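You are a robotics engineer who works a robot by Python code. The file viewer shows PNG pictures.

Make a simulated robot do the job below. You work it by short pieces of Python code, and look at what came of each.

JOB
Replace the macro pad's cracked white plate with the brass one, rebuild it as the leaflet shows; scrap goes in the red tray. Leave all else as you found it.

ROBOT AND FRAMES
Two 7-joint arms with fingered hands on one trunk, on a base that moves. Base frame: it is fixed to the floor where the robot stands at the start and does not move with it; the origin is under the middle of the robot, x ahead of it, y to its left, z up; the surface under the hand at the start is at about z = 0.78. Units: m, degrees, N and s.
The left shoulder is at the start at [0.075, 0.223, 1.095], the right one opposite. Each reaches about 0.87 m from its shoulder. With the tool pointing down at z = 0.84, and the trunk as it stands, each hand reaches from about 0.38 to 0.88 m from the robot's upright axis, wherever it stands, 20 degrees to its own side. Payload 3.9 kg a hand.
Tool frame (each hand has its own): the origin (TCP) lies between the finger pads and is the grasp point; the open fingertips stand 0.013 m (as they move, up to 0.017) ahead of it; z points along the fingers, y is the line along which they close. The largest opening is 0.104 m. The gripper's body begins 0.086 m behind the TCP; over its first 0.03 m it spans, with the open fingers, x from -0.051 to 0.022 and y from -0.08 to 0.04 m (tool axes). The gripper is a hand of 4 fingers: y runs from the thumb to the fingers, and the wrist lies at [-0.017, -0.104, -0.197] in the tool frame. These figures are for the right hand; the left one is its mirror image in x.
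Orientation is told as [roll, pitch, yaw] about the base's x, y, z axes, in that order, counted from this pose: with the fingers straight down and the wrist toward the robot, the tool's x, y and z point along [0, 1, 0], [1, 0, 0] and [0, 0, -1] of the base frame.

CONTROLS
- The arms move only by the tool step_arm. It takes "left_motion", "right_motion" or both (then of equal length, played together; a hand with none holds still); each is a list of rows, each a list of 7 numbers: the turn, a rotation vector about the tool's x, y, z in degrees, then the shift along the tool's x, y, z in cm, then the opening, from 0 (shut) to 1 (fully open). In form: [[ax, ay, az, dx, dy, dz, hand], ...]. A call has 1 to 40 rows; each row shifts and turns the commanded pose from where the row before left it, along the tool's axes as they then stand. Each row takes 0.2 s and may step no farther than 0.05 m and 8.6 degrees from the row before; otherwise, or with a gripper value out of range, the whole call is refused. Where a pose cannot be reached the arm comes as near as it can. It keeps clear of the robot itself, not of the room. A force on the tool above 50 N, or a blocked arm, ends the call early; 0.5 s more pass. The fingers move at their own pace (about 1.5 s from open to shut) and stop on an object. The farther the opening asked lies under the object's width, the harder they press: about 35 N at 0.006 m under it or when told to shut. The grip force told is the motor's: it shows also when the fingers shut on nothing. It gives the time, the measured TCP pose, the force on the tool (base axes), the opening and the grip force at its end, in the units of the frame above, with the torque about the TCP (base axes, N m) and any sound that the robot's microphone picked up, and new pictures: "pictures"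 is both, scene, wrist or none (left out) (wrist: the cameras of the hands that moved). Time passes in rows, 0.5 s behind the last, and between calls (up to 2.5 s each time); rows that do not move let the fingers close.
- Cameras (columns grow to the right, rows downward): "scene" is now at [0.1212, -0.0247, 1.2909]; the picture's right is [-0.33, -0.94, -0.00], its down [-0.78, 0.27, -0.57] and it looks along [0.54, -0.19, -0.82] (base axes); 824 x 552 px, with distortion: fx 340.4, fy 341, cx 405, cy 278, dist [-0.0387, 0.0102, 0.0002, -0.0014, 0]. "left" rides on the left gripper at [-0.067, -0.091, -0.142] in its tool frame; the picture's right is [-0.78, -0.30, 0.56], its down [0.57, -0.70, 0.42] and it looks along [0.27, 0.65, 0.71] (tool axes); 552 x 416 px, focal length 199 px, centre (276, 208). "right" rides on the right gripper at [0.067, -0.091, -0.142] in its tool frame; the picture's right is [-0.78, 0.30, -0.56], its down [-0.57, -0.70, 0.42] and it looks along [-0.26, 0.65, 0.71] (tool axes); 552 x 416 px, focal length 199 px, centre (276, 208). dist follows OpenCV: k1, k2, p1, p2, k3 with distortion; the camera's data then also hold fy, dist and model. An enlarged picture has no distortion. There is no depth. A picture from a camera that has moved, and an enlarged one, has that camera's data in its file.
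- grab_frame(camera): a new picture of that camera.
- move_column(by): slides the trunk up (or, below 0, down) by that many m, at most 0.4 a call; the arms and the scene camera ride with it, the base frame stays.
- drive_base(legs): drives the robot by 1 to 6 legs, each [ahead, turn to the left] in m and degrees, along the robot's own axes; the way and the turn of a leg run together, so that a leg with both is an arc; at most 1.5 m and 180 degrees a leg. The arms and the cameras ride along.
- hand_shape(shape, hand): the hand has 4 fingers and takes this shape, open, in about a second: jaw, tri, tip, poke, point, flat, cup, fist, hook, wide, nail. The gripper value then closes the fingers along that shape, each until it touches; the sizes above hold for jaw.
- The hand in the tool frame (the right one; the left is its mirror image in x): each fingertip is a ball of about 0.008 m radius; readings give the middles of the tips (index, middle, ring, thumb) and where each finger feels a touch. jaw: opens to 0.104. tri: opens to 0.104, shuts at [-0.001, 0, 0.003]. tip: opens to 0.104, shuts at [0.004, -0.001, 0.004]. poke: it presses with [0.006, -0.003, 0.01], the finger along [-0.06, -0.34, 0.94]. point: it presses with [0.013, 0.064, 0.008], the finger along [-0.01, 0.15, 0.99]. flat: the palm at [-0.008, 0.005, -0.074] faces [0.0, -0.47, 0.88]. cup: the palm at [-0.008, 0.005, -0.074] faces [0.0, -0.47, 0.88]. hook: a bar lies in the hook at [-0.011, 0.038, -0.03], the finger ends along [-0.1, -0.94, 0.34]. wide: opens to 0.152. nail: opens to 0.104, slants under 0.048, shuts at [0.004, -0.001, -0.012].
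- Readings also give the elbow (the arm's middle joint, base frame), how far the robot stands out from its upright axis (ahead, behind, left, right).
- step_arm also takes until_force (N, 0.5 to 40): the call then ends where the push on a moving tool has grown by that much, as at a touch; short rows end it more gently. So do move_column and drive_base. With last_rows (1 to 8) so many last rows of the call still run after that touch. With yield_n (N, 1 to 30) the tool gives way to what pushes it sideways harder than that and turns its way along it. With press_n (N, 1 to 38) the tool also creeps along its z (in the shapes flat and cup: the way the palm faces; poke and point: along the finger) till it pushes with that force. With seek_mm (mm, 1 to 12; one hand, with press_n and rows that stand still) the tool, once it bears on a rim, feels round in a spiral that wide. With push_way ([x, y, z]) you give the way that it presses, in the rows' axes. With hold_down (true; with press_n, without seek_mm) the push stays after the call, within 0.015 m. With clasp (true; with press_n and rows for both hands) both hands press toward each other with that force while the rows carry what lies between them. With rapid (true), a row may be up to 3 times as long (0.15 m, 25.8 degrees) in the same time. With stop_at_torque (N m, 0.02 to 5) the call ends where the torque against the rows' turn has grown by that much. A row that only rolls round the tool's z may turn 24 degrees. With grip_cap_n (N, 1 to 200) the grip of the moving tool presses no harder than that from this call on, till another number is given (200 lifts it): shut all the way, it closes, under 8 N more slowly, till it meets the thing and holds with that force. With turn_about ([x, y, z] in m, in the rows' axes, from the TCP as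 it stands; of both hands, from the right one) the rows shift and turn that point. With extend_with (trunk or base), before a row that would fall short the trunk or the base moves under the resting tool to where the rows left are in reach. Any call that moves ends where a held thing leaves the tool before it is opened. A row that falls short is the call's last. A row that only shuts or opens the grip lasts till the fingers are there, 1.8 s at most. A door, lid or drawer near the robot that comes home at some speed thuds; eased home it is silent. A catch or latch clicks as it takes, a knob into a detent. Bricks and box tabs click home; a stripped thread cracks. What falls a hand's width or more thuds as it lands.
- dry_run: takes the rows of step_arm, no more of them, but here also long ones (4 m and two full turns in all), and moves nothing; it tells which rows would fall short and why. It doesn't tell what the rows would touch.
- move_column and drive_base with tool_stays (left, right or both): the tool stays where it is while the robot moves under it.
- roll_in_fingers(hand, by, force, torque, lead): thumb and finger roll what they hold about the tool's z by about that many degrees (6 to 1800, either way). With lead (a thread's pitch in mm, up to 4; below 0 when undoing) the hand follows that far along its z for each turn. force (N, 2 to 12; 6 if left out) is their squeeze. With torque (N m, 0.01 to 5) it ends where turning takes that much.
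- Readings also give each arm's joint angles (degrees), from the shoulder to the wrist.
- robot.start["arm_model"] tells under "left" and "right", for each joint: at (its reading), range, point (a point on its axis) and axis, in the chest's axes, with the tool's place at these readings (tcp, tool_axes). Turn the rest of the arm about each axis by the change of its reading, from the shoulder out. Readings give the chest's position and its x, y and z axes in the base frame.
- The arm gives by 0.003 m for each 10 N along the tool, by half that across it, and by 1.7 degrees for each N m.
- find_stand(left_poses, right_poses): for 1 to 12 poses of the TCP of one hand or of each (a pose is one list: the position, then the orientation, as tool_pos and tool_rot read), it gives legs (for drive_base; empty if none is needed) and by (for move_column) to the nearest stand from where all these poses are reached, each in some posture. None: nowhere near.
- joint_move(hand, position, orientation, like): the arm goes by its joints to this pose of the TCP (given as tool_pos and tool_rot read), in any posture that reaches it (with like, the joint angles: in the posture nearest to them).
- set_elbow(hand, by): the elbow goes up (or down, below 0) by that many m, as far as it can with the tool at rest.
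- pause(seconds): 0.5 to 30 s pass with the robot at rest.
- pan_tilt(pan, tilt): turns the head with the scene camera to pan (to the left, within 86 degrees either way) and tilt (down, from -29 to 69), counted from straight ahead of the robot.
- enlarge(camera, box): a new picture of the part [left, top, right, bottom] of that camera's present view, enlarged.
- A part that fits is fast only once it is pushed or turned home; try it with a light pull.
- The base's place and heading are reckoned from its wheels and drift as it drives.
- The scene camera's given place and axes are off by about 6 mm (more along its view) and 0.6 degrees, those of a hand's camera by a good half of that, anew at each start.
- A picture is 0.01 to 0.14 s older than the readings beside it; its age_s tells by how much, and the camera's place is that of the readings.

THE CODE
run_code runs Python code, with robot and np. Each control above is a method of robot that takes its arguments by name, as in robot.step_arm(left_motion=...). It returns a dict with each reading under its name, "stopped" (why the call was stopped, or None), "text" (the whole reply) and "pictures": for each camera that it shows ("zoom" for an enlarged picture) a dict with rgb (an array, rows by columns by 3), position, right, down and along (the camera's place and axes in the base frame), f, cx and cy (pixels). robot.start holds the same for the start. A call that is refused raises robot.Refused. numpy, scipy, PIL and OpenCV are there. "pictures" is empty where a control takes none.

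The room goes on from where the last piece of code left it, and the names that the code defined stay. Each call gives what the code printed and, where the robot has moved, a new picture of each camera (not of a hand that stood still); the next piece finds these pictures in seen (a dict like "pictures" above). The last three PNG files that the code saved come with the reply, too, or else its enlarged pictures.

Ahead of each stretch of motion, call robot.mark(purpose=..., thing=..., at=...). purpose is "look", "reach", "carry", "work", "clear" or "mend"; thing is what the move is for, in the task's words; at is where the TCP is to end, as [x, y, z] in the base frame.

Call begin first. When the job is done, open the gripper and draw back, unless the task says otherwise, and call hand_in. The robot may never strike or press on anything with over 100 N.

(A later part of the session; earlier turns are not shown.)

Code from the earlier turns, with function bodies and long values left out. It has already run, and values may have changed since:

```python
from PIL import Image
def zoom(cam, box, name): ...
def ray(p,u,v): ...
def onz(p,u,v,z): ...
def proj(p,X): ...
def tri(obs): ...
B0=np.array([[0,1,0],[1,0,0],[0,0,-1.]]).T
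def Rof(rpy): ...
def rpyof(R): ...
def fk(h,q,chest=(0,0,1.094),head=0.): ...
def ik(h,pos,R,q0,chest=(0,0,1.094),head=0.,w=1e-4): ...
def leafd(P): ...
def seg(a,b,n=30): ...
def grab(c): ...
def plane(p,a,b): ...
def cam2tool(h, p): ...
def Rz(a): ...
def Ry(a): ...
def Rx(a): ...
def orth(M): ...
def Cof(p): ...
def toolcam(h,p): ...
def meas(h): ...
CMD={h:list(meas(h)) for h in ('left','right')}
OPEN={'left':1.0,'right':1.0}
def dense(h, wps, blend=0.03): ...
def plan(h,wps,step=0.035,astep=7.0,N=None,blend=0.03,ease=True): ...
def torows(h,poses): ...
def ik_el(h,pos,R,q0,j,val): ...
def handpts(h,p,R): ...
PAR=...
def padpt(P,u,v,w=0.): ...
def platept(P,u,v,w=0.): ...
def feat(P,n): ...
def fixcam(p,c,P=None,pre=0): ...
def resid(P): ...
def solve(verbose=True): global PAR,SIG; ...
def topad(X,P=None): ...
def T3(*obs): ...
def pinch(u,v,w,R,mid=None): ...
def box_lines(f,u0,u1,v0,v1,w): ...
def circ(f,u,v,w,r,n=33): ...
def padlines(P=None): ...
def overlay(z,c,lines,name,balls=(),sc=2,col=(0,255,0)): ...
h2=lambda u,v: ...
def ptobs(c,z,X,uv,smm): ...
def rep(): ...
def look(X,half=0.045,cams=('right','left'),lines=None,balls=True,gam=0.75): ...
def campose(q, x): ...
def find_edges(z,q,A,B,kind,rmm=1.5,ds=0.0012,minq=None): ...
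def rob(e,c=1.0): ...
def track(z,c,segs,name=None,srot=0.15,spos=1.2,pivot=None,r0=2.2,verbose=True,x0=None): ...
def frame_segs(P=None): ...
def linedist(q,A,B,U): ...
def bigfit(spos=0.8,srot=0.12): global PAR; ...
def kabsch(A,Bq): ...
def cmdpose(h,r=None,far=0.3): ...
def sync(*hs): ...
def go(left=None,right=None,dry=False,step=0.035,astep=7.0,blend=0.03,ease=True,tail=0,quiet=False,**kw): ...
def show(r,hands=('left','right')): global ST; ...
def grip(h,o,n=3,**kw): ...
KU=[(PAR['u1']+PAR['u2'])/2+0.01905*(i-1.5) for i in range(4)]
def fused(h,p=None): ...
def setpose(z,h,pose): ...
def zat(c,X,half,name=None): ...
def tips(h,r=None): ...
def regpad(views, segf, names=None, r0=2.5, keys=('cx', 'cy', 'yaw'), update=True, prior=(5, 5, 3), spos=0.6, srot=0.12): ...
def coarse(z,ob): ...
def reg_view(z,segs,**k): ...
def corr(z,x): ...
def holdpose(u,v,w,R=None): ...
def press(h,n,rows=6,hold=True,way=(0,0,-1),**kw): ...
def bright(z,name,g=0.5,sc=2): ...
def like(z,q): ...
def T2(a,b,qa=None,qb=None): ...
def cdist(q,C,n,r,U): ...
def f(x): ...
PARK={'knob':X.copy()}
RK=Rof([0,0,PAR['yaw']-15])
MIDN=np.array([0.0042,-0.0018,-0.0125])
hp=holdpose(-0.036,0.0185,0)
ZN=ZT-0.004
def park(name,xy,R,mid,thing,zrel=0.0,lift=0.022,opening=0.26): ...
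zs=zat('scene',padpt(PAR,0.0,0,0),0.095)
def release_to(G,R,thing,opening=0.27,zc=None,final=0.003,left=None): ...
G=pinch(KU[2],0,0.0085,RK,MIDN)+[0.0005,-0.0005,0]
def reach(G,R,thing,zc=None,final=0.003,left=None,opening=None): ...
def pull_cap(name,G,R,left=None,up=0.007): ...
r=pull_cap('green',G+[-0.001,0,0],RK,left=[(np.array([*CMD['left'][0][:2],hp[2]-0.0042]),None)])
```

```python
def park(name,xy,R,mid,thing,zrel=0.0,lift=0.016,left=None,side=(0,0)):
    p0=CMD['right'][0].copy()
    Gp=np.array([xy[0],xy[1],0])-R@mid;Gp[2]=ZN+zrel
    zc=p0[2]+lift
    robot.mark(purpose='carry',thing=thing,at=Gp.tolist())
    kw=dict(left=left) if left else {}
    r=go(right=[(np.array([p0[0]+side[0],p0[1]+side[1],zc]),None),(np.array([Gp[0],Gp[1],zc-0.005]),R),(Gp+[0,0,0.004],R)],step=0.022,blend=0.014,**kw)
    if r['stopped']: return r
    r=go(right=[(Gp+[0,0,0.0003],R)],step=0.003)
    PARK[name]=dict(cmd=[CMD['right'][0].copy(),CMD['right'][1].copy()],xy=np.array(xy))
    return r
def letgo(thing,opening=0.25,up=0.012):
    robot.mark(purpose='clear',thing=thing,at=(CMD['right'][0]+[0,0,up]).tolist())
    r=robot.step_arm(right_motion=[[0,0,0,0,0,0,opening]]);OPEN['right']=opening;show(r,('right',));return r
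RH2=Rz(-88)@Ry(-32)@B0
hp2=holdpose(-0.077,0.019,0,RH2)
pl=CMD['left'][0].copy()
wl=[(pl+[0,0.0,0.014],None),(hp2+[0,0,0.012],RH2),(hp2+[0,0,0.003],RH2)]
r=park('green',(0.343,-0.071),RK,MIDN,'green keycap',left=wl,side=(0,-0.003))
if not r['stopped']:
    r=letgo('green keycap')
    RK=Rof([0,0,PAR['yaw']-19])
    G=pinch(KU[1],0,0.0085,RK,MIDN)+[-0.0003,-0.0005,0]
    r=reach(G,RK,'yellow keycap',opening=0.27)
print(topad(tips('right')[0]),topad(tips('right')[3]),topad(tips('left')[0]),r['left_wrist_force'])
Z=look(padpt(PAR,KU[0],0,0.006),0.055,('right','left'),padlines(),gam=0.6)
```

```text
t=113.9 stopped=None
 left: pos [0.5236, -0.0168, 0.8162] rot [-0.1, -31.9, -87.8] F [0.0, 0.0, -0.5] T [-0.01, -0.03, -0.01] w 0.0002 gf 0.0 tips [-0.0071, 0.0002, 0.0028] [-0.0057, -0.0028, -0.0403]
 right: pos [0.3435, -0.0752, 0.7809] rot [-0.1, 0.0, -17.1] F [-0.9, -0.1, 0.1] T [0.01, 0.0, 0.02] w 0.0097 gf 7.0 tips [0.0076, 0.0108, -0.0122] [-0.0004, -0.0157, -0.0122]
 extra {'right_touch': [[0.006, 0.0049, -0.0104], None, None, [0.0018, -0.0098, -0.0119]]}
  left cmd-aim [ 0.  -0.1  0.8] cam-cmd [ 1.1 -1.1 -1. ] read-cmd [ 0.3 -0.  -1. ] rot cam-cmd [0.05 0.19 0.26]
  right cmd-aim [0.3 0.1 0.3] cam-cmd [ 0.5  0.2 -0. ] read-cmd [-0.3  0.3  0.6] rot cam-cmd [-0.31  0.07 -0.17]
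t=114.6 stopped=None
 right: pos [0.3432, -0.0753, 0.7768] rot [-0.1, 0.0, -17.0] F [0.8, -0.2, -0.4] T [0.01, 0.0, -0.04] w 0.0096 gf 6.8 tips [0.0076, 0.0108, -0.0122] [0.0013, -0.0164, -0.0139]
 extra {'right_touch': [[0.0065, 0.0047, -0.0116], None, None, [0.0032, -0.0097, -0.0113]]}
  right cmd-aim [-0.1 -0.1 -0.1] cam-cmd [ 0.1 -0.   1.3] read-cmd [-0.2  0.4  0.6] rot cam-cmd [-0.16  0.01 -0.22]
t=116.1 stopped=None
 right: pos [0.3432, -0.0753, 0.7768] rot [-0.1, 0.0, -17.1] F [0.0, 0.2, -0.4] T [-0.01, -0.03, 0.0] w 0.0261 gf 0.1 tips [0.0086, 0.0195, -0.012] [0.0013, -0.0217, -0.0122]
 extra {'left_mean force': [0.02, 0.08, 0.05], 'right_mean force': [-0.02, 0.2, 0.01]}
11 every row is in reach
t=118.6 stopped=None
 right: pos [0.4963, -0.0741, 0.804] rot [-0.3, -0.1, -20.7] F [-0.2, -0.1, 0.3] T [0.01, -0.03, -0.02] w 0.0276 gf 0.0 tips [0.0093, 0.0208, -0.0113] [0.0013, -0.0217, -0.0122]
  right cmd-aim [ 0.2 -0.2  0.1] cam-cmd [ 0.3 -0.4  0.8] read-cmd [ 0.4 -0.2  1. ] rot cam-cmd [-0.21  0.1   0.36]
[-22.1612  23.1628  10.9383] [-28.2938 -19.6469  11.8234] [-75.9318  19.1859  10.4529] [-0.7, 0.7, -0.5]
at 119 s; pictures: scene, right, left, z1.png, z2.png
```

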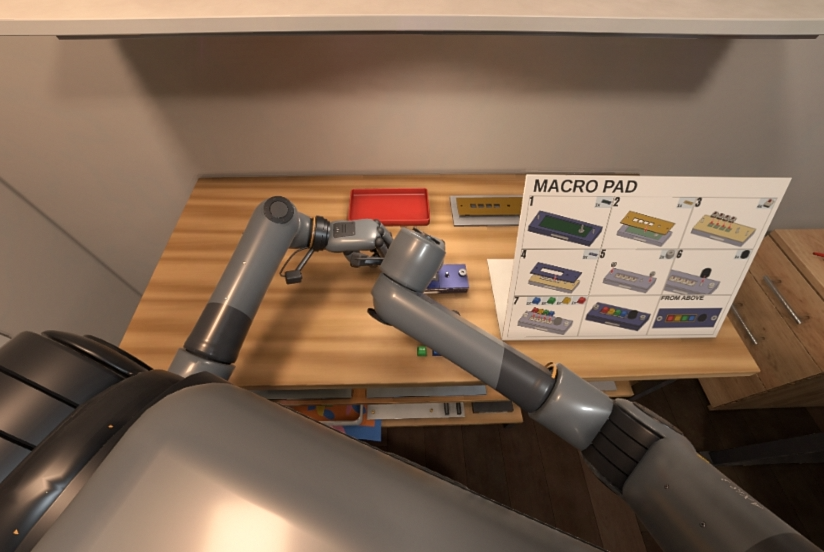

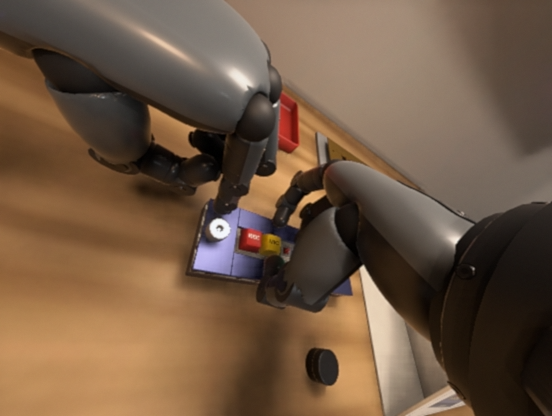

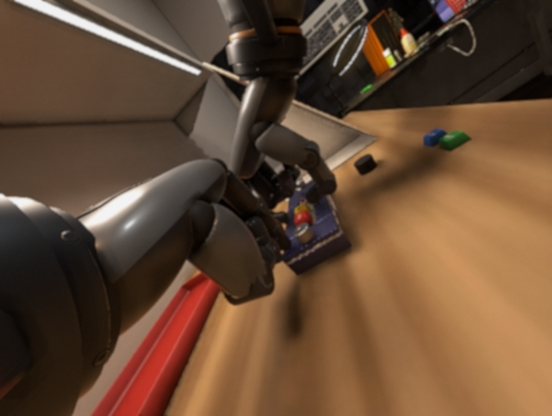

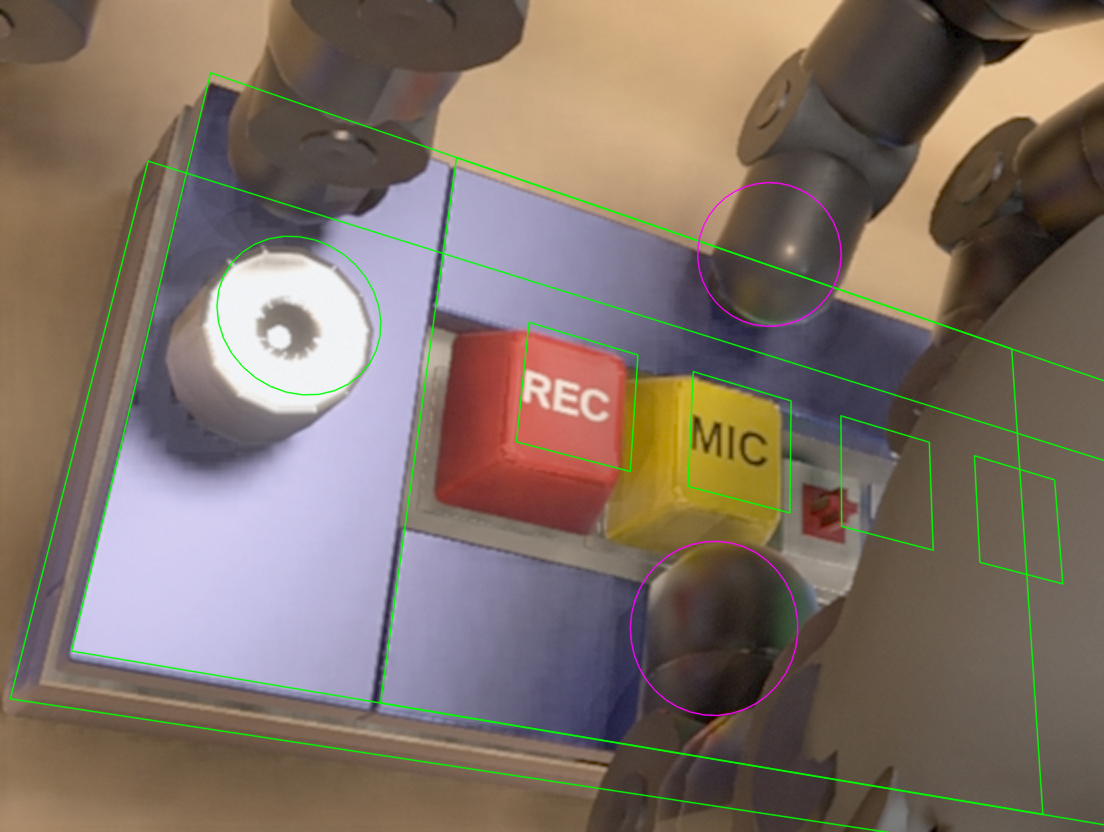

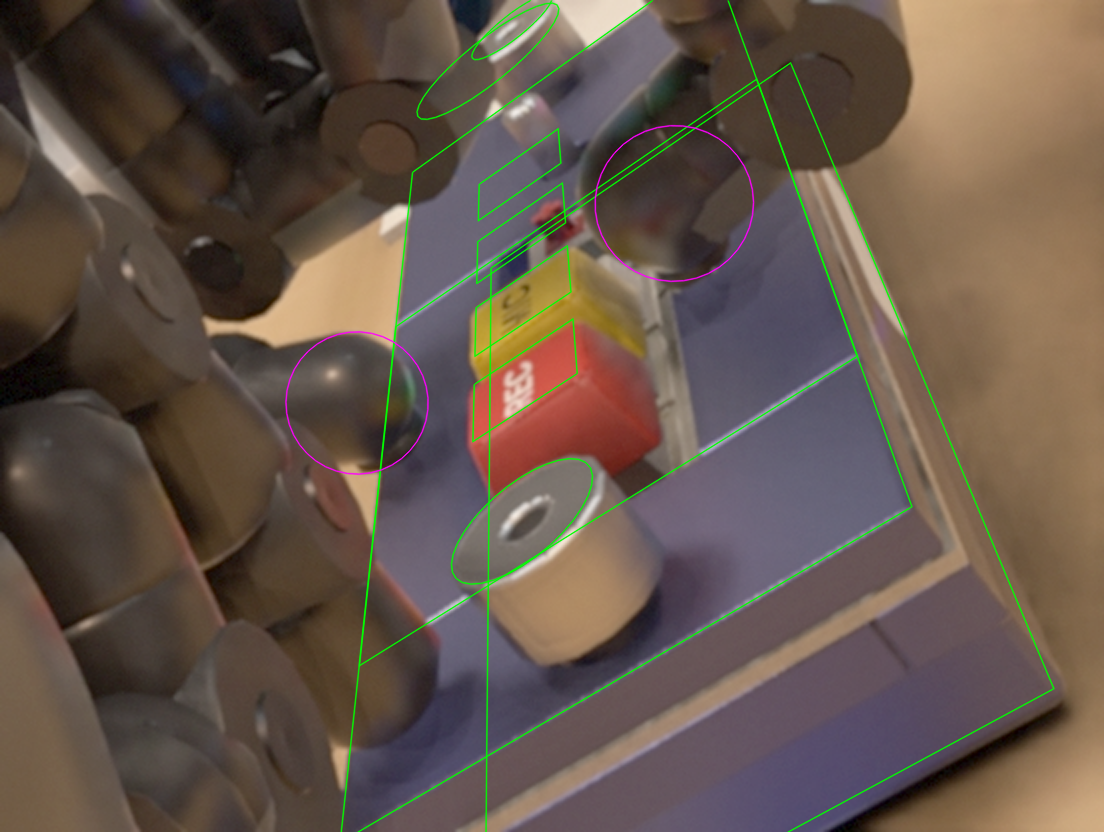

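```python
r=pull_cap('yellow',G+[-0.0012,0.0005,0],RK,left=[(hp2+[0,0,-0.003],RH2)])
Z=look(padpt(PAR,KU[1],0,0.008),0.035,('right',),gam=0.55);Image.open('z1.png').save('z3.png')
if r.get('heard')=='pop' and r['right_gripper_width']>0.006 and not r['stopped']:
    r=park('yellow',(0.343,-0.042),RK,MIDN,'yellow keycap')
    if not r['stopped']:
        r=letgo('yellow keycap')
        G=pinch(KU[0],0,0.0085,RK,MIDN)+[-0.0012,0.0,0]
        r=reach(G,RK,'red keycap',opening=0.27)
print(topad(tips('right')[0]),topad(tips('right')[3]),topad(tips('left')[0]),r['left_wrist_force'])
Z=look(padpt(PAR,KU[0]-0.01,0,0.006),0.055,('right','left'),padlines(),gam=0.6)
```

```text
t=119.8 stopped=None
 left: pos [0.5235, -0.0157, 0.813] rot [0.0, -32.2, -87.7] F [0.0, 1.8, 4.6] T [-0.04, 0.08, 0.01] w 0.0002 gf 0.0 tips [-0.0065, 0.0018, 0.0022] [-0.0057, -0.0028, -0.0403]
 right: pos [0.4931, -0.0733, 0.8011] rot [-0.4, -0.2, -20.6] F [0.7, -0.2, 0.4] T [0.0, 0.0, 0.0] w 0.0276 gf 0.0 tips [0.0098, 0.022, -0.0122] [0.0013, -0.0217, -0.0122]
 extra {'left_touch': [[-0.01, 0.0021, 0.0107], None, None, None], 'right_touch': [[0.0132, 0.0166, -0.0039], None, None, None]}
  left cmd-aim [-0.2  0.1 -0.3] cam-cmd [2.2 1.2 2.8] read-cmd [0.4 0.9 2.8] rot cam-cmd [-0.26 -0.02  0.19]
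  right cmd-aim [-0.6  0.1  0.2] cam-cmd [-1.2 -0.7  1.1] read-cmd [-0.9 -0.2  0.7] rot cam-cmd [-0.23 -0.04  0.32]
t=120.5 stopped=None
 right: pos [0.4934, -0.0721, 0.801] rot [-0.3, -0.3, -20.6] F [0.7, -0.3, 2.7] T [0.01, -0.05, -0.02] w 0.028 gf 0.1 tips [0.0098, 0.022, -0.0122] [0.0013, -0.0217, -0.0122]
 extra {'left_mean force': [0.17, 0.56, 5.51], 'left_touch': [[-0.0075, -0.0016, 0.0095], None, None, None], 'right_mean force': [0.51, 0.18, 1.31], 'right_touch': [[0.0121, 0.0165, -0.0045], None, None, None]}
t=122.0 stopped=None
 right: pos [0.4939, -0.072, 0.8006] rot [-0.3, -0.2, -20.6] F [2.8, -0.2, 2.9] T [0.02, -0.02, 0.0] w 0.0133 gf 5.3 tips [0.0084, 0.0117, -0.0121] [0.0011, -0.0156, -0.014]
 extra {'left_mean force': [0.02, 0.6, 5.1], 'left_touch': [[-0.0086, -0.0015, 0.0095], None, None, None], 'right_mean force': [0.54, -0.24, 2.92], 'right_touch': [[0.0071, 0.0075, -0.0093], None, None, [0.0024, -0.0084, -0.0122]]}
[-25.5727  11.8494   8.6777] [-27.4316 -16.3517  10.531 ] [-0.6, 0.9, 5.9]
t=123.4 stopped=None
 right: pos [0.4944, -0.073, 0.8074] rot [-0.4, -0.1, -20.6] F [-0.1, -0.8, 0.9] T [0.01, 0.02, 0.01] w 0.0103 gf 6.7 tips [0.0084, 0.0115, -0.0124] [-0.0003, -0.0147, -0.014]
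 extra {'left_touch': [[-0.008, -0.0018, 0.0093], None, None, None], 'right_touch': [[0.0061, 0.0064, -0.0104], None, None, [0.0022, -0.0085, -0.0114]], 'heard': 'pop'}
  right cmd-aim [ 0.1  0.2 -0.1] cam-cmd [-1.3  0.3  1.4] read-cmd [ 0.4 -0.2  2.2] rot cam-cmd [-0.22  0.07  0.39]
HEARD pop [-0.7, 0.0, 4.7]
t=126.1 stopped=None
 right: pos [0.3417, -0.0458, 0.7798] rot [-0.1, -0.2, -21.0] F [0.6, -1.1, -0.8] T [0.01, 0.0, 0.01] w 0.0066 gf 6.5 tips [0.0086, 0.0078, -0.0125] [-0.0002, -0.0142, -0.0133]
 extra {'left_touch': [[-0.0113, 0.0013, 0.0128], None, None, None], 'right_touch': [[0.0066, 0.0052, -0.0107], None, None, [-0.0009, -0.0089, -0.0112]]}
  right cmd-aim [ 0.1 -0.2  0.1] cam-cmd [-0.8  1.4  0.2] read-cmd [-1.6  1.  -0.3] rot cam-cmd [-0.23 -0.15 -0.22]
t=127.2 stopped=None
 right: pos [0.3437, -0.047, 0.7765] rot [-0.1, -0.1, -21.2] F [-0.7, -0.5, 0.8] T [-0.01, -0.04, 0.04] w 0.0066 gf 7.3 tips [0.0086, 0.0078, -0.0125] [-0.0002, -0.0142, -0.0133]
 extra {'left_touch': [[-0.0111, 0.002, 0.0109], None, None, None], 'right_touch': [[0.0071, 0.0054, -0.0108], None, None, [0.0, -0.0091, -0.0113]]}
  right cmd-aim [ 0.1 -0.1 -0.2] cam-cmd [-0.5  0.9  0.5] read-cmd [ 0.4 -0.3  0.4] rot cam-cmd [-0.22 -0.19 -0.19]
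t=128.7 stopped=None
 right: pos [0.3434, -0.0471, 0.7765] rot [-0.1, -0.1, -21.2] F [0.3, 1.3, -0.5] T [-0.01, 0.02, 0.0] w 0.0271 gf 0.0 tips [0.0085, 0.0199, -0.0114] [0.0007, -0.0217, -0.0136]
 extra {'left_mean force': [0.31, -0.33, 5.04], 'left_touch': [[-0.0114, 0.002, 0.0121], None, None, None], 'right_mean force': [0.26, -0.07, 0.13]}
11 every row is in reach
t=131.4 stopped=None
 right: pos [0.4957, -0.0538, 0.8051] rot [0.0, -0.2, -21.0] F [0.6, -0.1, 0.4] T [-0.02, -0.01, 0.0] w 0.028 gf 0.0 tips [0.0085, 0.0199, -0.0114] [0.0007, -0.0217, -0.0136]
 extra {'left_touch': [[-0.0081, -0.0042, 0.0073], None, None, None]}
  right cmd-aim [-0.   0.2  0.1] cam-cmd [-1.6 -0.8  0.7] read-cmd [0.3 0.2 2.1] rot cam-cmd [-0.25 -0.11 -0.2 ]
[-41.5099  20.5015  11.5413] [-47.7786 -21.3617  13.6442] [-77.4306  20.4892   5.3447] [-0.3, -1.4, 5.2]
at 131 s; pictures: scene, right, left, z3.png, z1.png, z2.png
```

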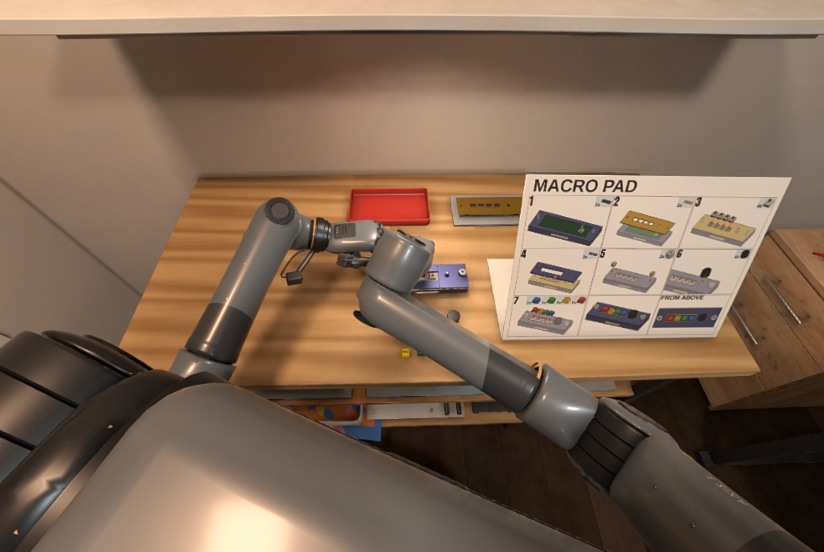

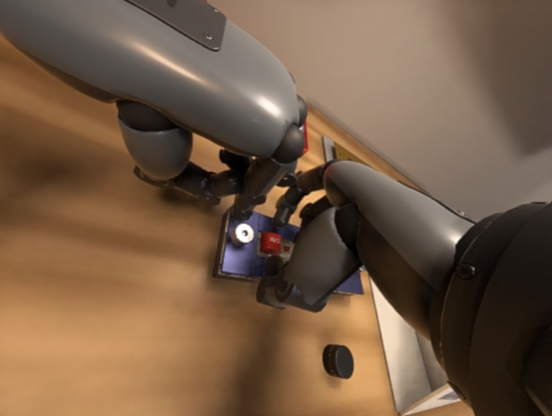

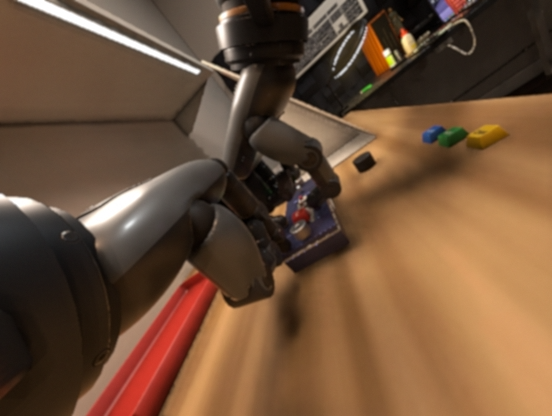

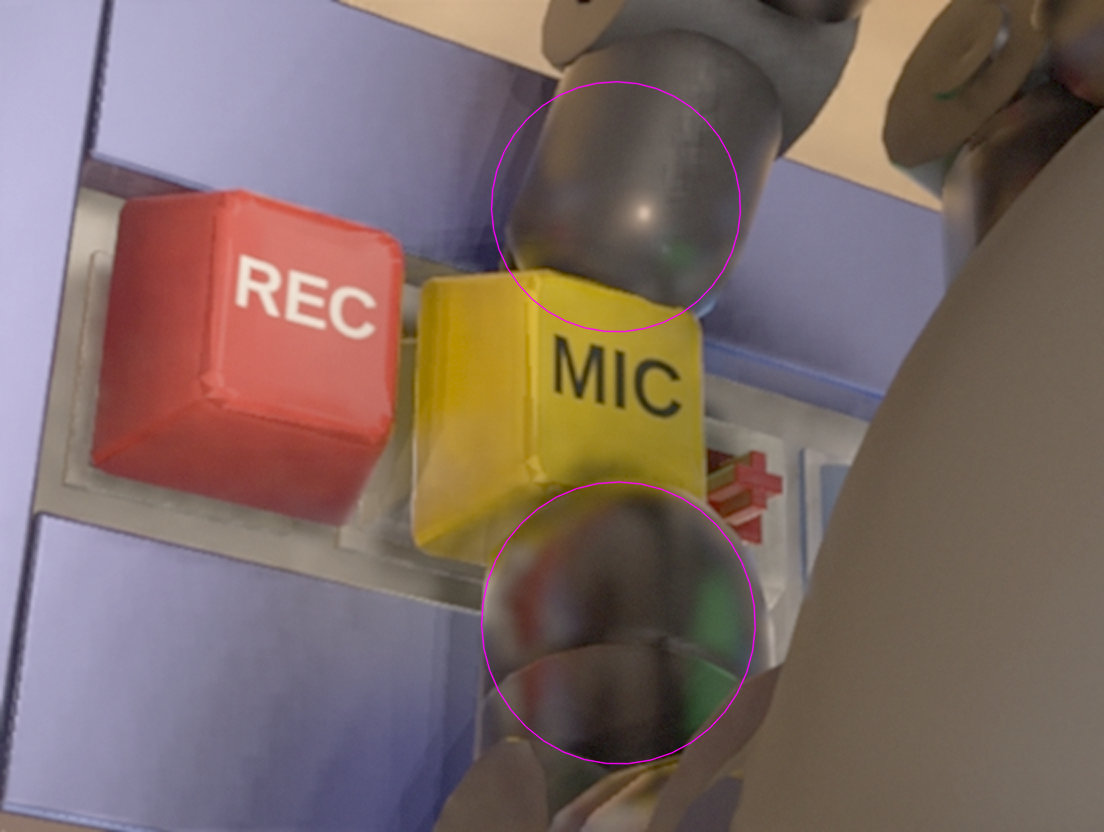

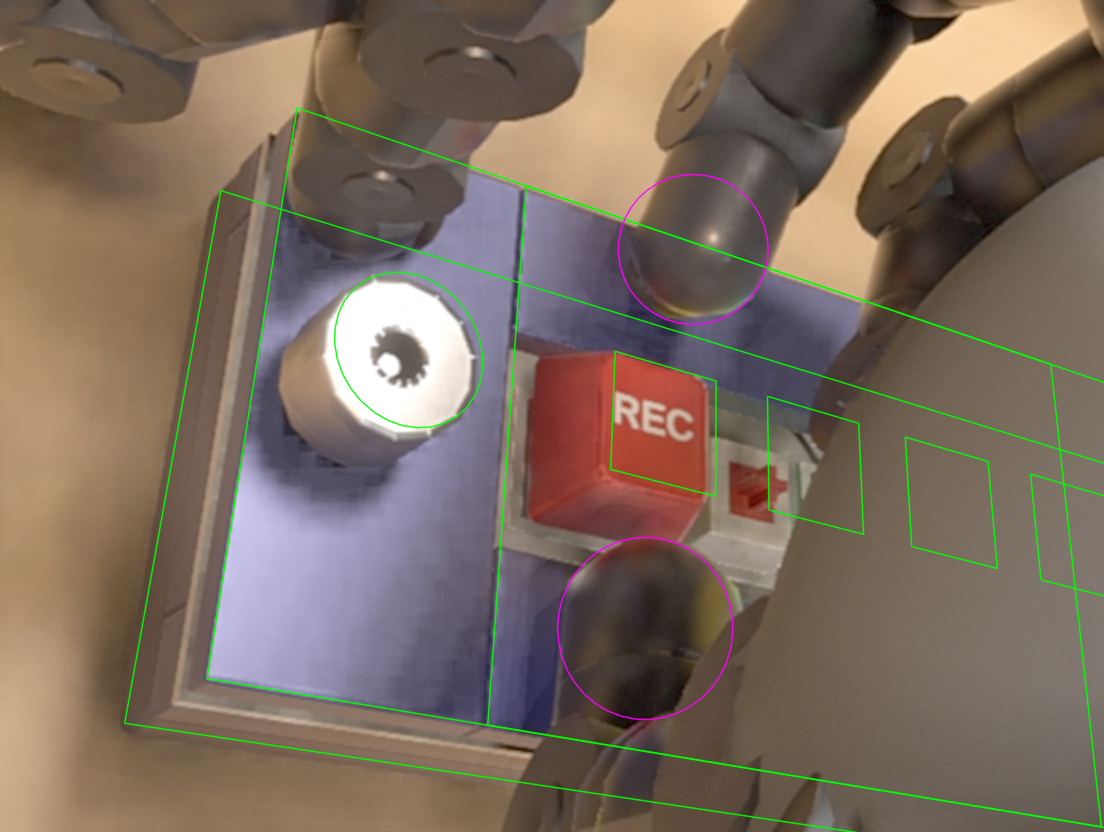

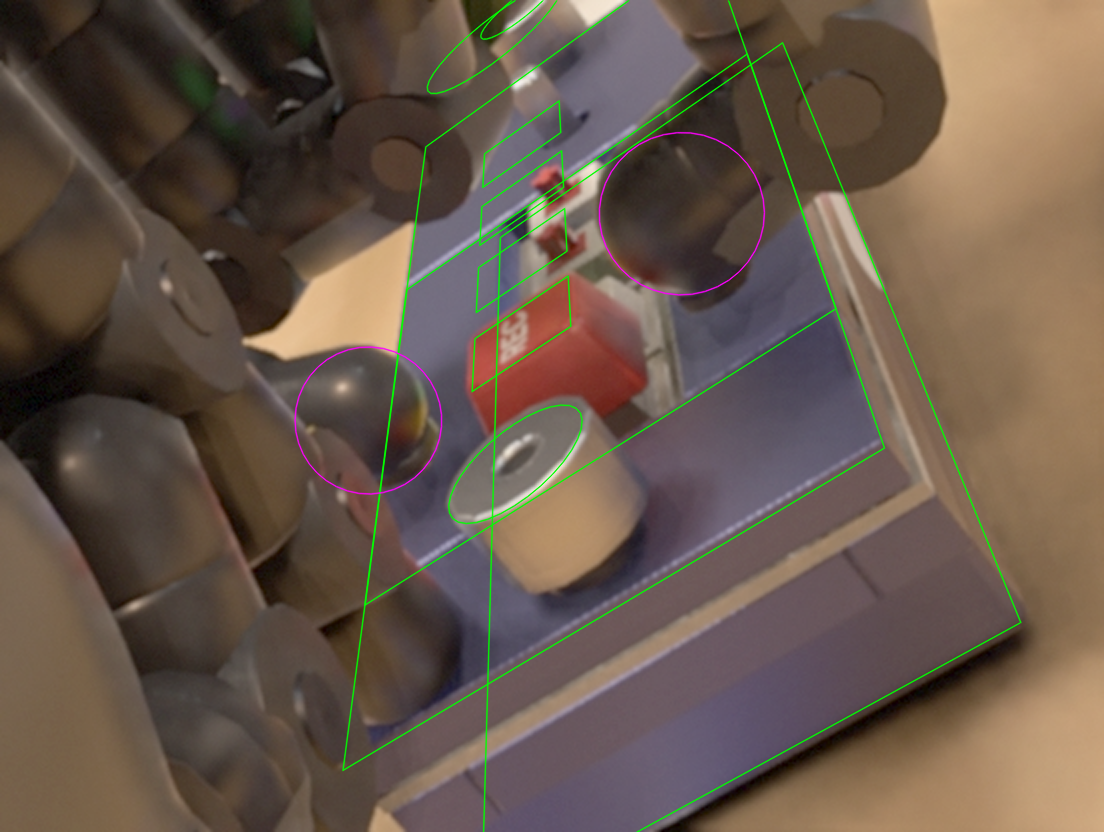

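```python
import inspect
print(PAR, CMD, OPEN, PARK, G)
zs=look(padpt(PAR,-0.0445,0,0.005),0.04)
```

```text
{'cx': np.float64(0.49501039366396465), 'cy': np.float64(-0.09403863609756465), 'yaw': np.float64(-1.8794303241579462), 'zt': 0.8039, 'L': np.float64(0.16634965800153895), 'W': np.float64(0.057645195329556455), 'un': np.float64(0.07322711143538452), 'hn': np.float64(0.012230162183743981), 'u1': np.float64(-0.05600101474891282), 'u2': np.float64(0.02419819033708282), 'uk': np.float64(0.04170696299858675), 'hk': np.float64(0.01811938043356922), 'hb': np.float64(0.021032185107478372), 'px': np.float64(0.6938211612026556), 'py': np.float64(-0.27345000411191933), 'pyaw': np.float64(-2.603785819465964), 'pz': np.float64(0.796972949038389), 'dx': np.float64(-0.0001566795533021173), 'dy': np.float64(0.0011174751853193041), 'dyaw': np.float64(-0.14601923204659595), 'scene0': np.float64(-0.004336589010052745), 'scene1': np.float64(-0.004497657060886827), 'scene2': np.float64(-0.0052343370472703755), 'scene3': np.float64(0.00826700029567566), 'scene4': np.float64(-0.06061605132577108), 'scene5': np.float64(-0.33219809528589855), 'left0': np.float64(0.0010526665568903783), 'left1': np.float64(0.0006272931115354009), 'left2': np.float64(-0.0028783382487833245), 'left3': np.float64(-0.1580058235043953), 'left4': np.float64(-0.02051182592932127), 'left5': np.float64(0.13338795061630812), 'right0': np.float64(0.0010990383035801073), 'right1': np.float64(-9.03271598435467e-05), 'right2': np.float64(7.491499216743908e-06), 'right3': np.float64(-0.31481588439810027), 'right4': np.float64(0.14218151741772647), 'right5': np.float64(0.21518638953980057), 'wv': np.float64(0.011797593682864857), 'ws': np.float64(-0.00610442162183566)} {'left': [array([ 0.5231, -0.0166,  0.8102]), array([[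 0.9994,  0.0295,  0.0187],
       [ 0.0349, -0.8478, -0.5292],
       [ 0.0003,  0.5295, -0.8483]])], 'right': [array([ 0.4954, -0.054 ,  0.803 ]), array([[ 0.3568,  0.9342, -0.0001],
       [ 0.9342, -0.3568,  0.0002],
       [ 0.0001, -0.0002, -1.    ]])]} {'left': 1.0, 'right': 0.27} {'knob': array([ 0.4056, -0.1361,  0.7965]), 'blue': {'cmd': [array([ 0.3433, -0.1044,  0.7758]), array([[ 0.2903,  0.9569, -0.0007],
       [ 0.9569, -0.2903,  0.0006],
       [ 0.0003, -0.0008, -1.    ]])], 'xy': array([ 0.343, -0.1  ])}, 'green': {'cmd': [array([ 0.3434, -0.0757,  0.7762]), array([[ 0.2902,  0.957 , -0.0014],
       [ 0.957 , -0.2902,  0.0006],
       [ 0.0002, -0.0015, -1.    ]])], 'xy': array([ 0.343, -0.071])}, 'yellow': {'cmd': [array([ 0.3433, -0.0467,  0.7761]), array([[ 0.3566,  0.9343,  0.0004],
       [ 0.9343, -0.3566,  0.0005],
       [ 0.0006,  0.0002, -1.    ]])], 'xy': array([ 0.343, -0.042])}} [ 0.4955 -0.0542  0.7999]
at 131 s; pictures: z1.png, z2.png
```

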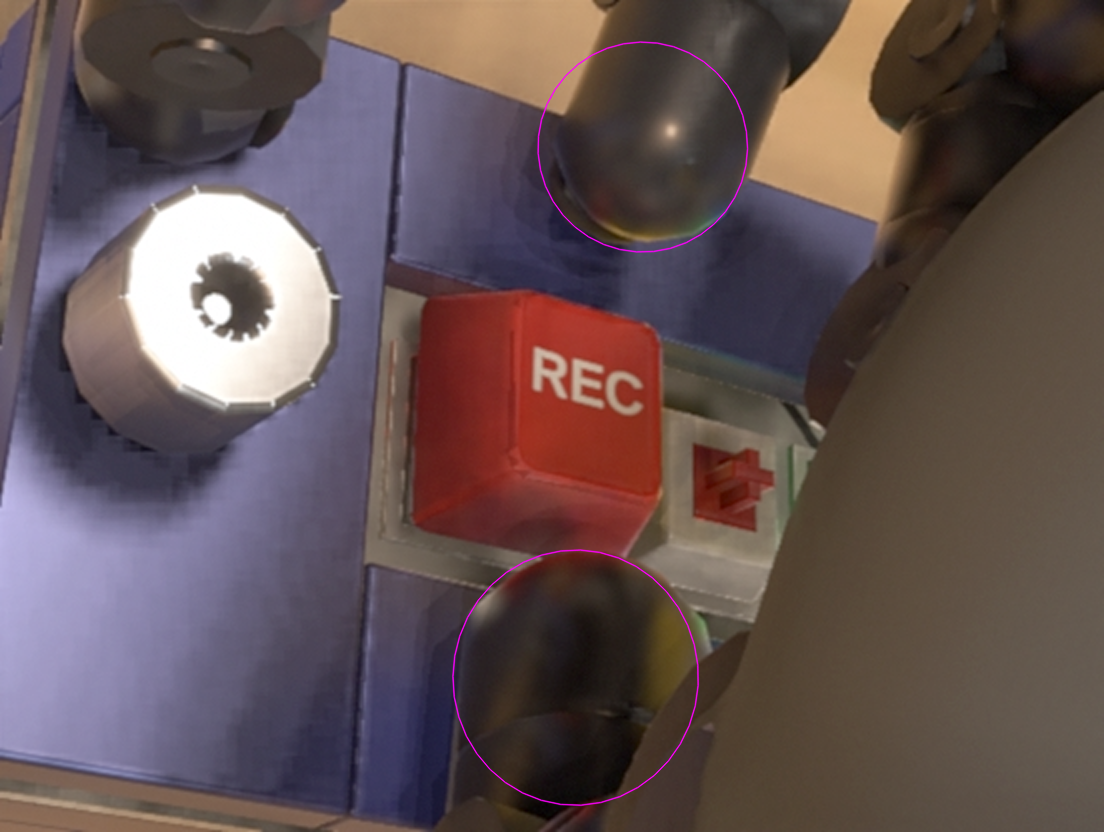

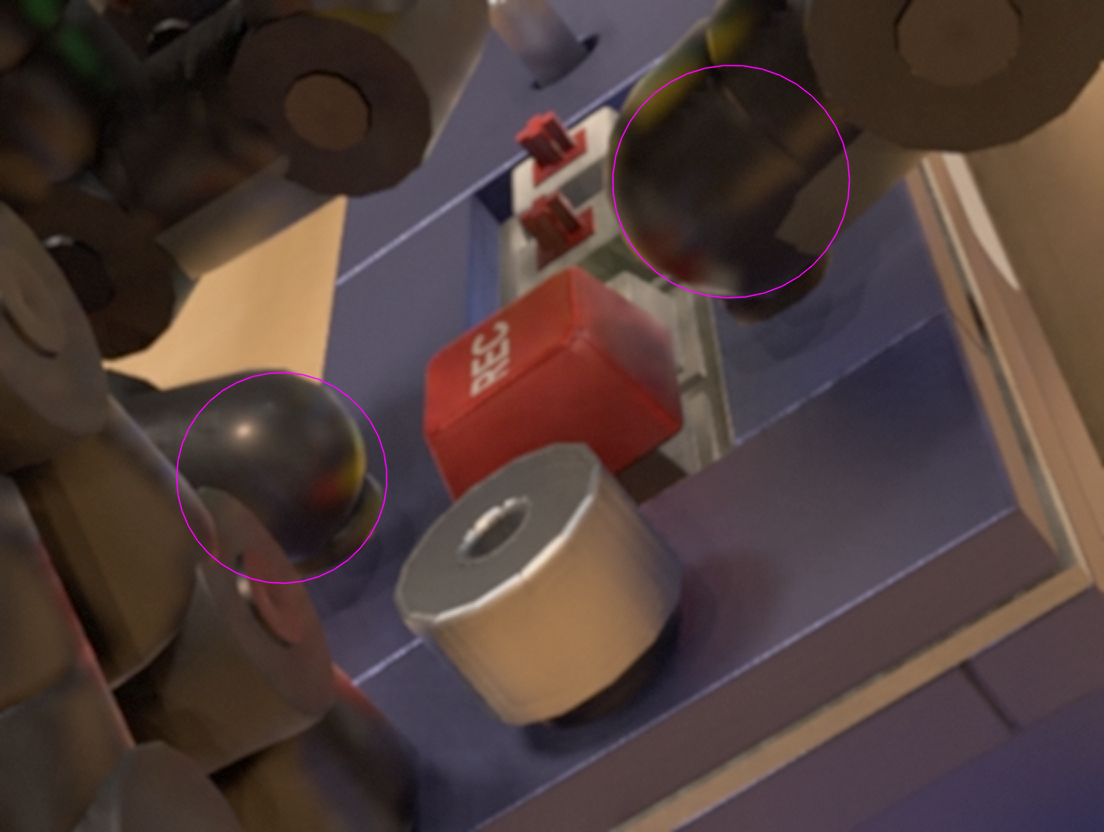

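```python
r=pull_cap('red',G,RK)
zs=look(padpt(PAR,-0.0445,0,0.010),0.04)
```

```text
t=132.5 stopped=None
 right: pos [0.4955, -0.0543, 0.8018] rot [0.0, -0.2, -21.0] F [-0.8, 0.2, -0.5] T [-0.01, 0.03, 0.0] w 0.028 gf 0.2 tips [0.0085, 0.0199, -0.0114] [0.0007, -0.0217, -0.0136]
 extra {'left_touch': [[-0.0046, -0.0034, 0.0067], None, None, None]}
  right cmd-aim [-0.   0.1 -0.1] cam-cmd [ 0.4 -0.3  0.8] read-cmd [ 0.1 -0.3  1.7] rot cam-cmd [-0.14 -0.12 -0.2 ]
t=133.4 stopped=None
 right: pos [0.4941, -0.0531, 0.8002] rot [0.0, -0.3, -21.0] F [-0.1, -0.5, 1.7] T [0.0, -0.06, -0.01] w 0.0277 gf 0.1 tips [0.0085, 0.0199, -0.0114] [0.001, -0.0218, -0.0143]
 extra {'left_mean force': [-0.11, 2.94, 4.19], 'left_touch': [[-0.0083, -0.0025, 0.0089], None, None, None], 'right_mean force': [0.25, -0.57, 1.31], 'right_touch': [[0.0108, 0.0174, -0.0046], None, None, None]}
t=134.9 stopped=None
 right: pos [0.4943, -0.0543, 0.7994] rot [-0.2, -0.2, -21.0] F [1.9, -1.0, 2.2] T [-0.05, 0.0, -0.01] w 0.0124 gf 3.1 tips [0.0082, 0.0106, -0.0127] [0.0008, -0.0154, -0.0124]
 extra {'left_mean force': [0.2, 7.69, 3.39], 'left_touch': [[-0.0084, 0.0007, 0.0089], None, None, None], 'right_mean force': [0.9, -0.5, 2.82], 'right_touch': [[0.0042, 0.0049, -0.0087], None, None, [0.004, -0.0099, -0.0107]]}
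[-44.4259  10.7048   8.1561] [-45.9654 -16.2829   7.7776] [-0.1, 7.1, 4.1]
t=136.4 stopped=None
 right: pos [0.4957, -0.0539, 0.8058] rot [-0.1, -0.2, -21.1] F [0.1, 0.0, 0.2] T [-0.04, 0.04, -0.01] w 0.0057 gf 6.8 tips [0.0086, 0.0084, -0.0122] [0.0005, -0.0126, -0.0141]
 extra {'left_touch': [[-0.0082, 0.0073, 0.0127], None, None, None], 'right_touch': [[0.007, 0.0039, -0.011], None, None, [0.0021, -0.0092, -0.0119]], 'heard': 'pop'}
  right cmd-aim [-0.2 -0.4 -0.8] cam-cmd [-0.1  1.2  1.4] read-cmd [0.7 1.  0.5] rot cam-cmd [-0.24 -0.08 -0.22]
HEARD pop [0.3, 2.7, 0.1]
at 136 s; pictures: scene, right, z1.png, z2.png
```

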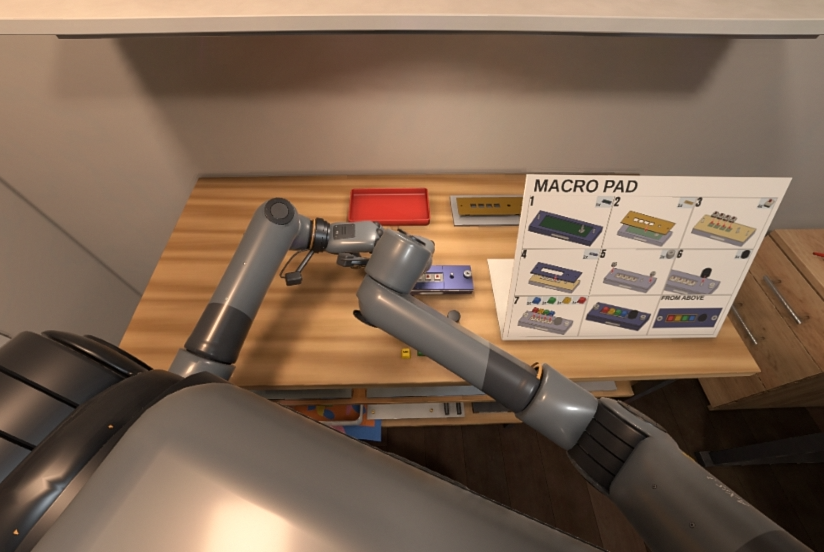

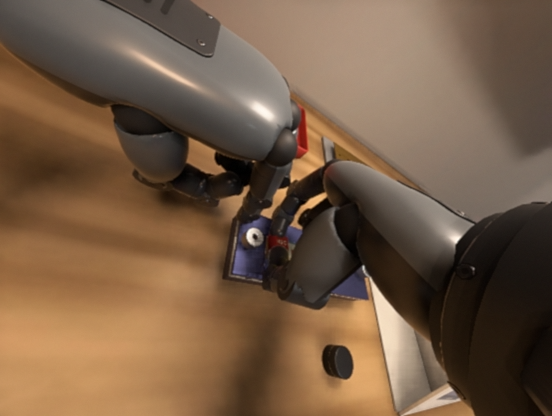

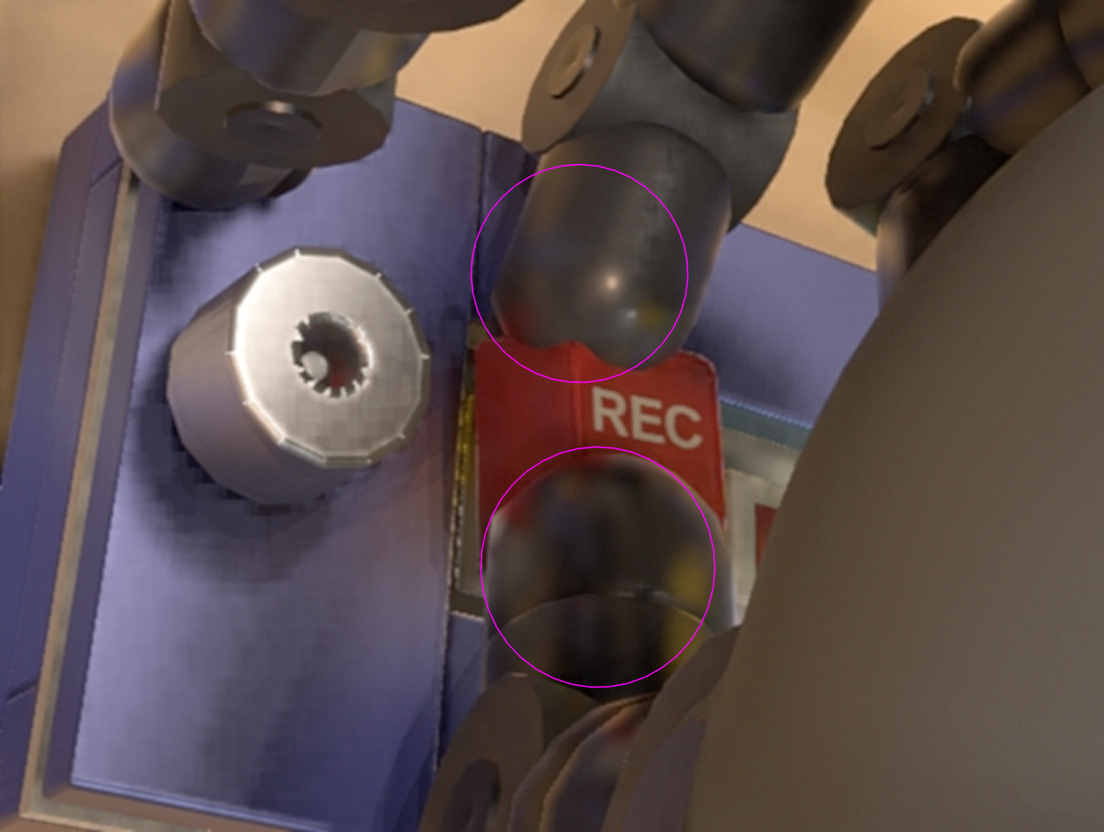

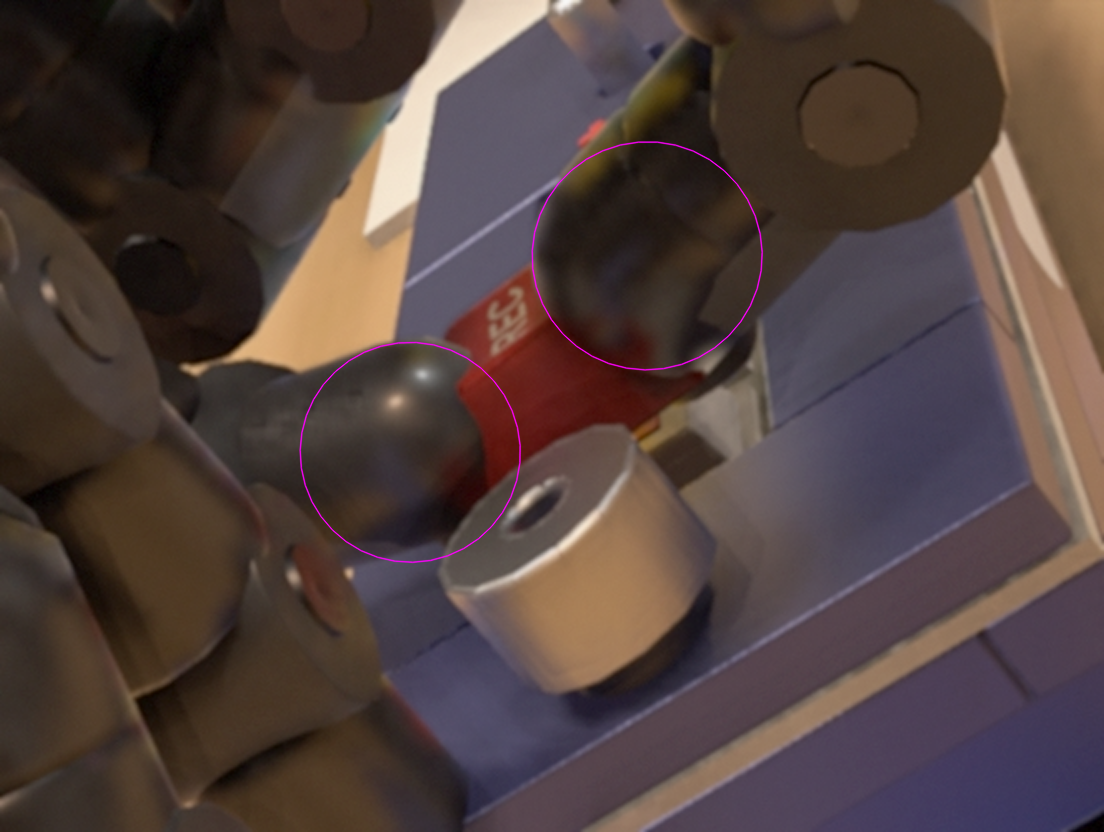

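```python
pl=CMD['left'][0].copy()
r=park('red',(0.343,-0.013),RK,MIDN,'red keycap',lift=0.018,left=[(pl+[0,0.002,0.018],None),(pl+[0,0.055,0.025],None)],side=(-0.002,-0.002))
z=zat('right',np.array([0.343,-0.025,0.786]),0.045,'z1.png')
```

```text
t=139.0 stopped=None
 left: pos [0.523, 0.0389, 0.835] rot [0.1, -32.0, -87.8] F [-0.2, 1.0, -0.1] T [-0.02, -0.01, 0.03] w 0.0002 gf 0.0 tips [-0.0065, -0.0003, 0.0027] [-0.0062, -0.0034, -0.0395]
 right: pos [0.3431, -0.0158, 0.7799] rot [-0.2, 0.1, -21.0] F [0.3, -0.5, 0.3] T [0.0, -0.03, 0.02] w 0.0052 gf 6.9 tips [0.0086, 0.0084, -0.0122] [0.0005, -0.0126, -0.0141]
 extra {'right_touch': [[0.0064, 0.0036, -0.0099], None, None, [0.0003, -0.0095, -0.0129]]}
  left cmd-aim [ 0.2 -0.8  0.2] cam-cmd [-0.2 -0.2  0.1] read-cmd [-0.3  1.3 -0.4] rot cam-cmd [-0.06  0.01  0.06]
  right cmd-aim [-0.2  0.4  0.2] cam-cmd [ 0.6  0.7 -1.1] read-cmd [ 0.2  1.4 -0.3] rot cam-cmd [-0.18  0.09 -0.2 ]
t=139.8 stopped=None
 right: pos [0.3428, -0.0172, 0.7756] rot [-0.2, 0.1, -21.0] F [0.0, 0.4, -0.5] T [-0.01, 0.02, 0.02] w 0.0052 gf 7.0 tips [0.0086, 0.0084, -0.0122] [0.0005, -0.0126, -0.0141]
 extra {'right_touch': [[0.0073, 0.0036, -0.0101], None, None, [0.0004, -0.0103, -0.0129]]}
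  right cmd-aim [ 0.1 -0.2  0.1] cam-cmd [-0.1  0.4 -0.5] read-cmd [-0.5  0.5 -0.8] rot cam-cmd [-0.1   0.34 -0.19]
at 140 s; pictures: scene, right, left, z1.png
```

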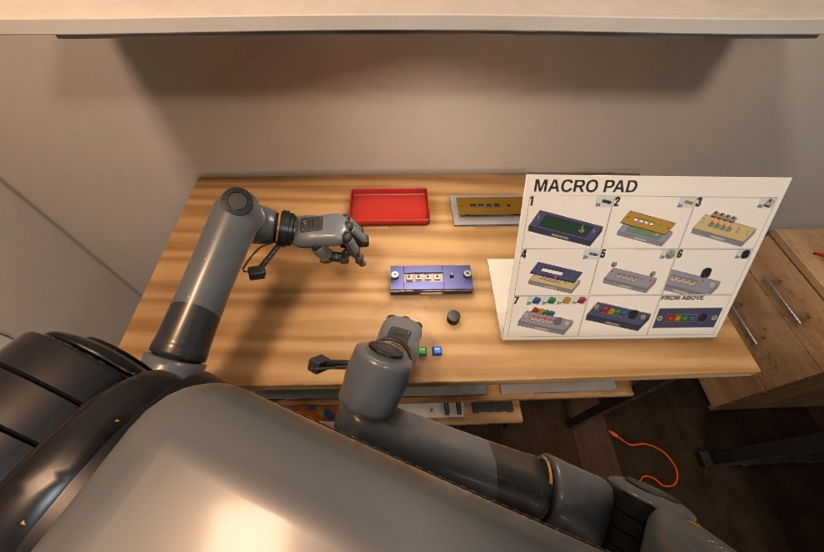

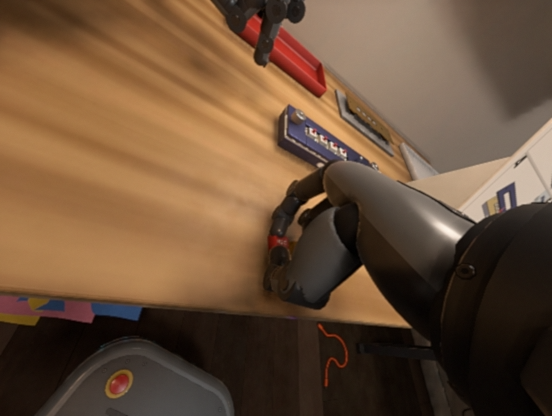

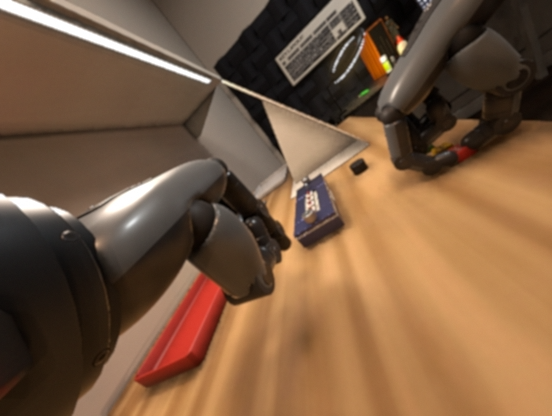

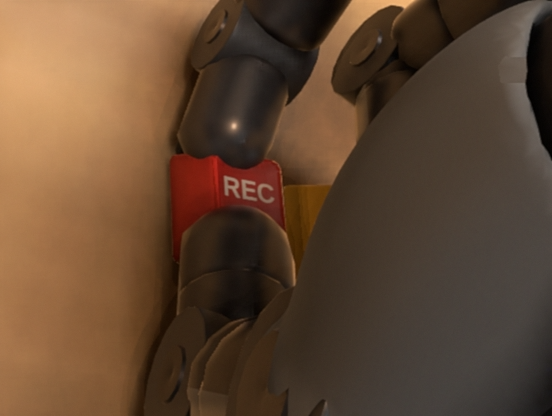

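```python
r=letgo('red keycap',0.27)
z1=zat('right',np.array([0.343,-0.025,0.786]),0.045,'z1.png')
C=padpt(PAR,0,0,0)
zs=zat('scene',C,0.11,None);zr=zat('right',C,0.10,None);zl=zat('left',C,0.06,None)
P,qs=regpad([(zs,None),(zr,None)],frame_segs,names=['z2.png','z3.png'],update=False)
```

```text
t=141.3 stopped=None
 right: pos [0.3428, -0.0172, 0.7757] rot [-0.2, 0.1, -21.0] F [0.0, 0.0, -0.5] T [0.02, 0.03, 0.0] w 0.0274 gf 0.1 tips [0.009, 0.0211, -0.0113] [0.0009, -0.0227, -0.0122]
 extra {'left_mean force': [0.0, 0.08, -0.07], 'right_mean force': [0.2, -0.17, 0.13]}
  scene [-0.28 -0.17 -0.72  0.01 -0.03  0.02] 0(133):-0.01 1(121):0.01 2(14):-0.06 3(7):0.53 5(5):-0.55 8(15):-0.93 9(62):0.19 10(138):0.08
  right [ 0.33  0.2   0.09  0.11 -0.02 -0.02] 0(124):-0.03 1(70):0.16 3(6):1.02 6(6):-0.14 8(62):-0.24 9(28):0.35 10(73):-0.17
 fit {'cx': np.float64(491.69), 'cy': np.float64(-95.84), 'yaw': np.float64(-3.31)} change [-3.32 -1.8  -1.43]
at 141 s; pictures: scene, right, z1.png, z2.png, z3.png
```

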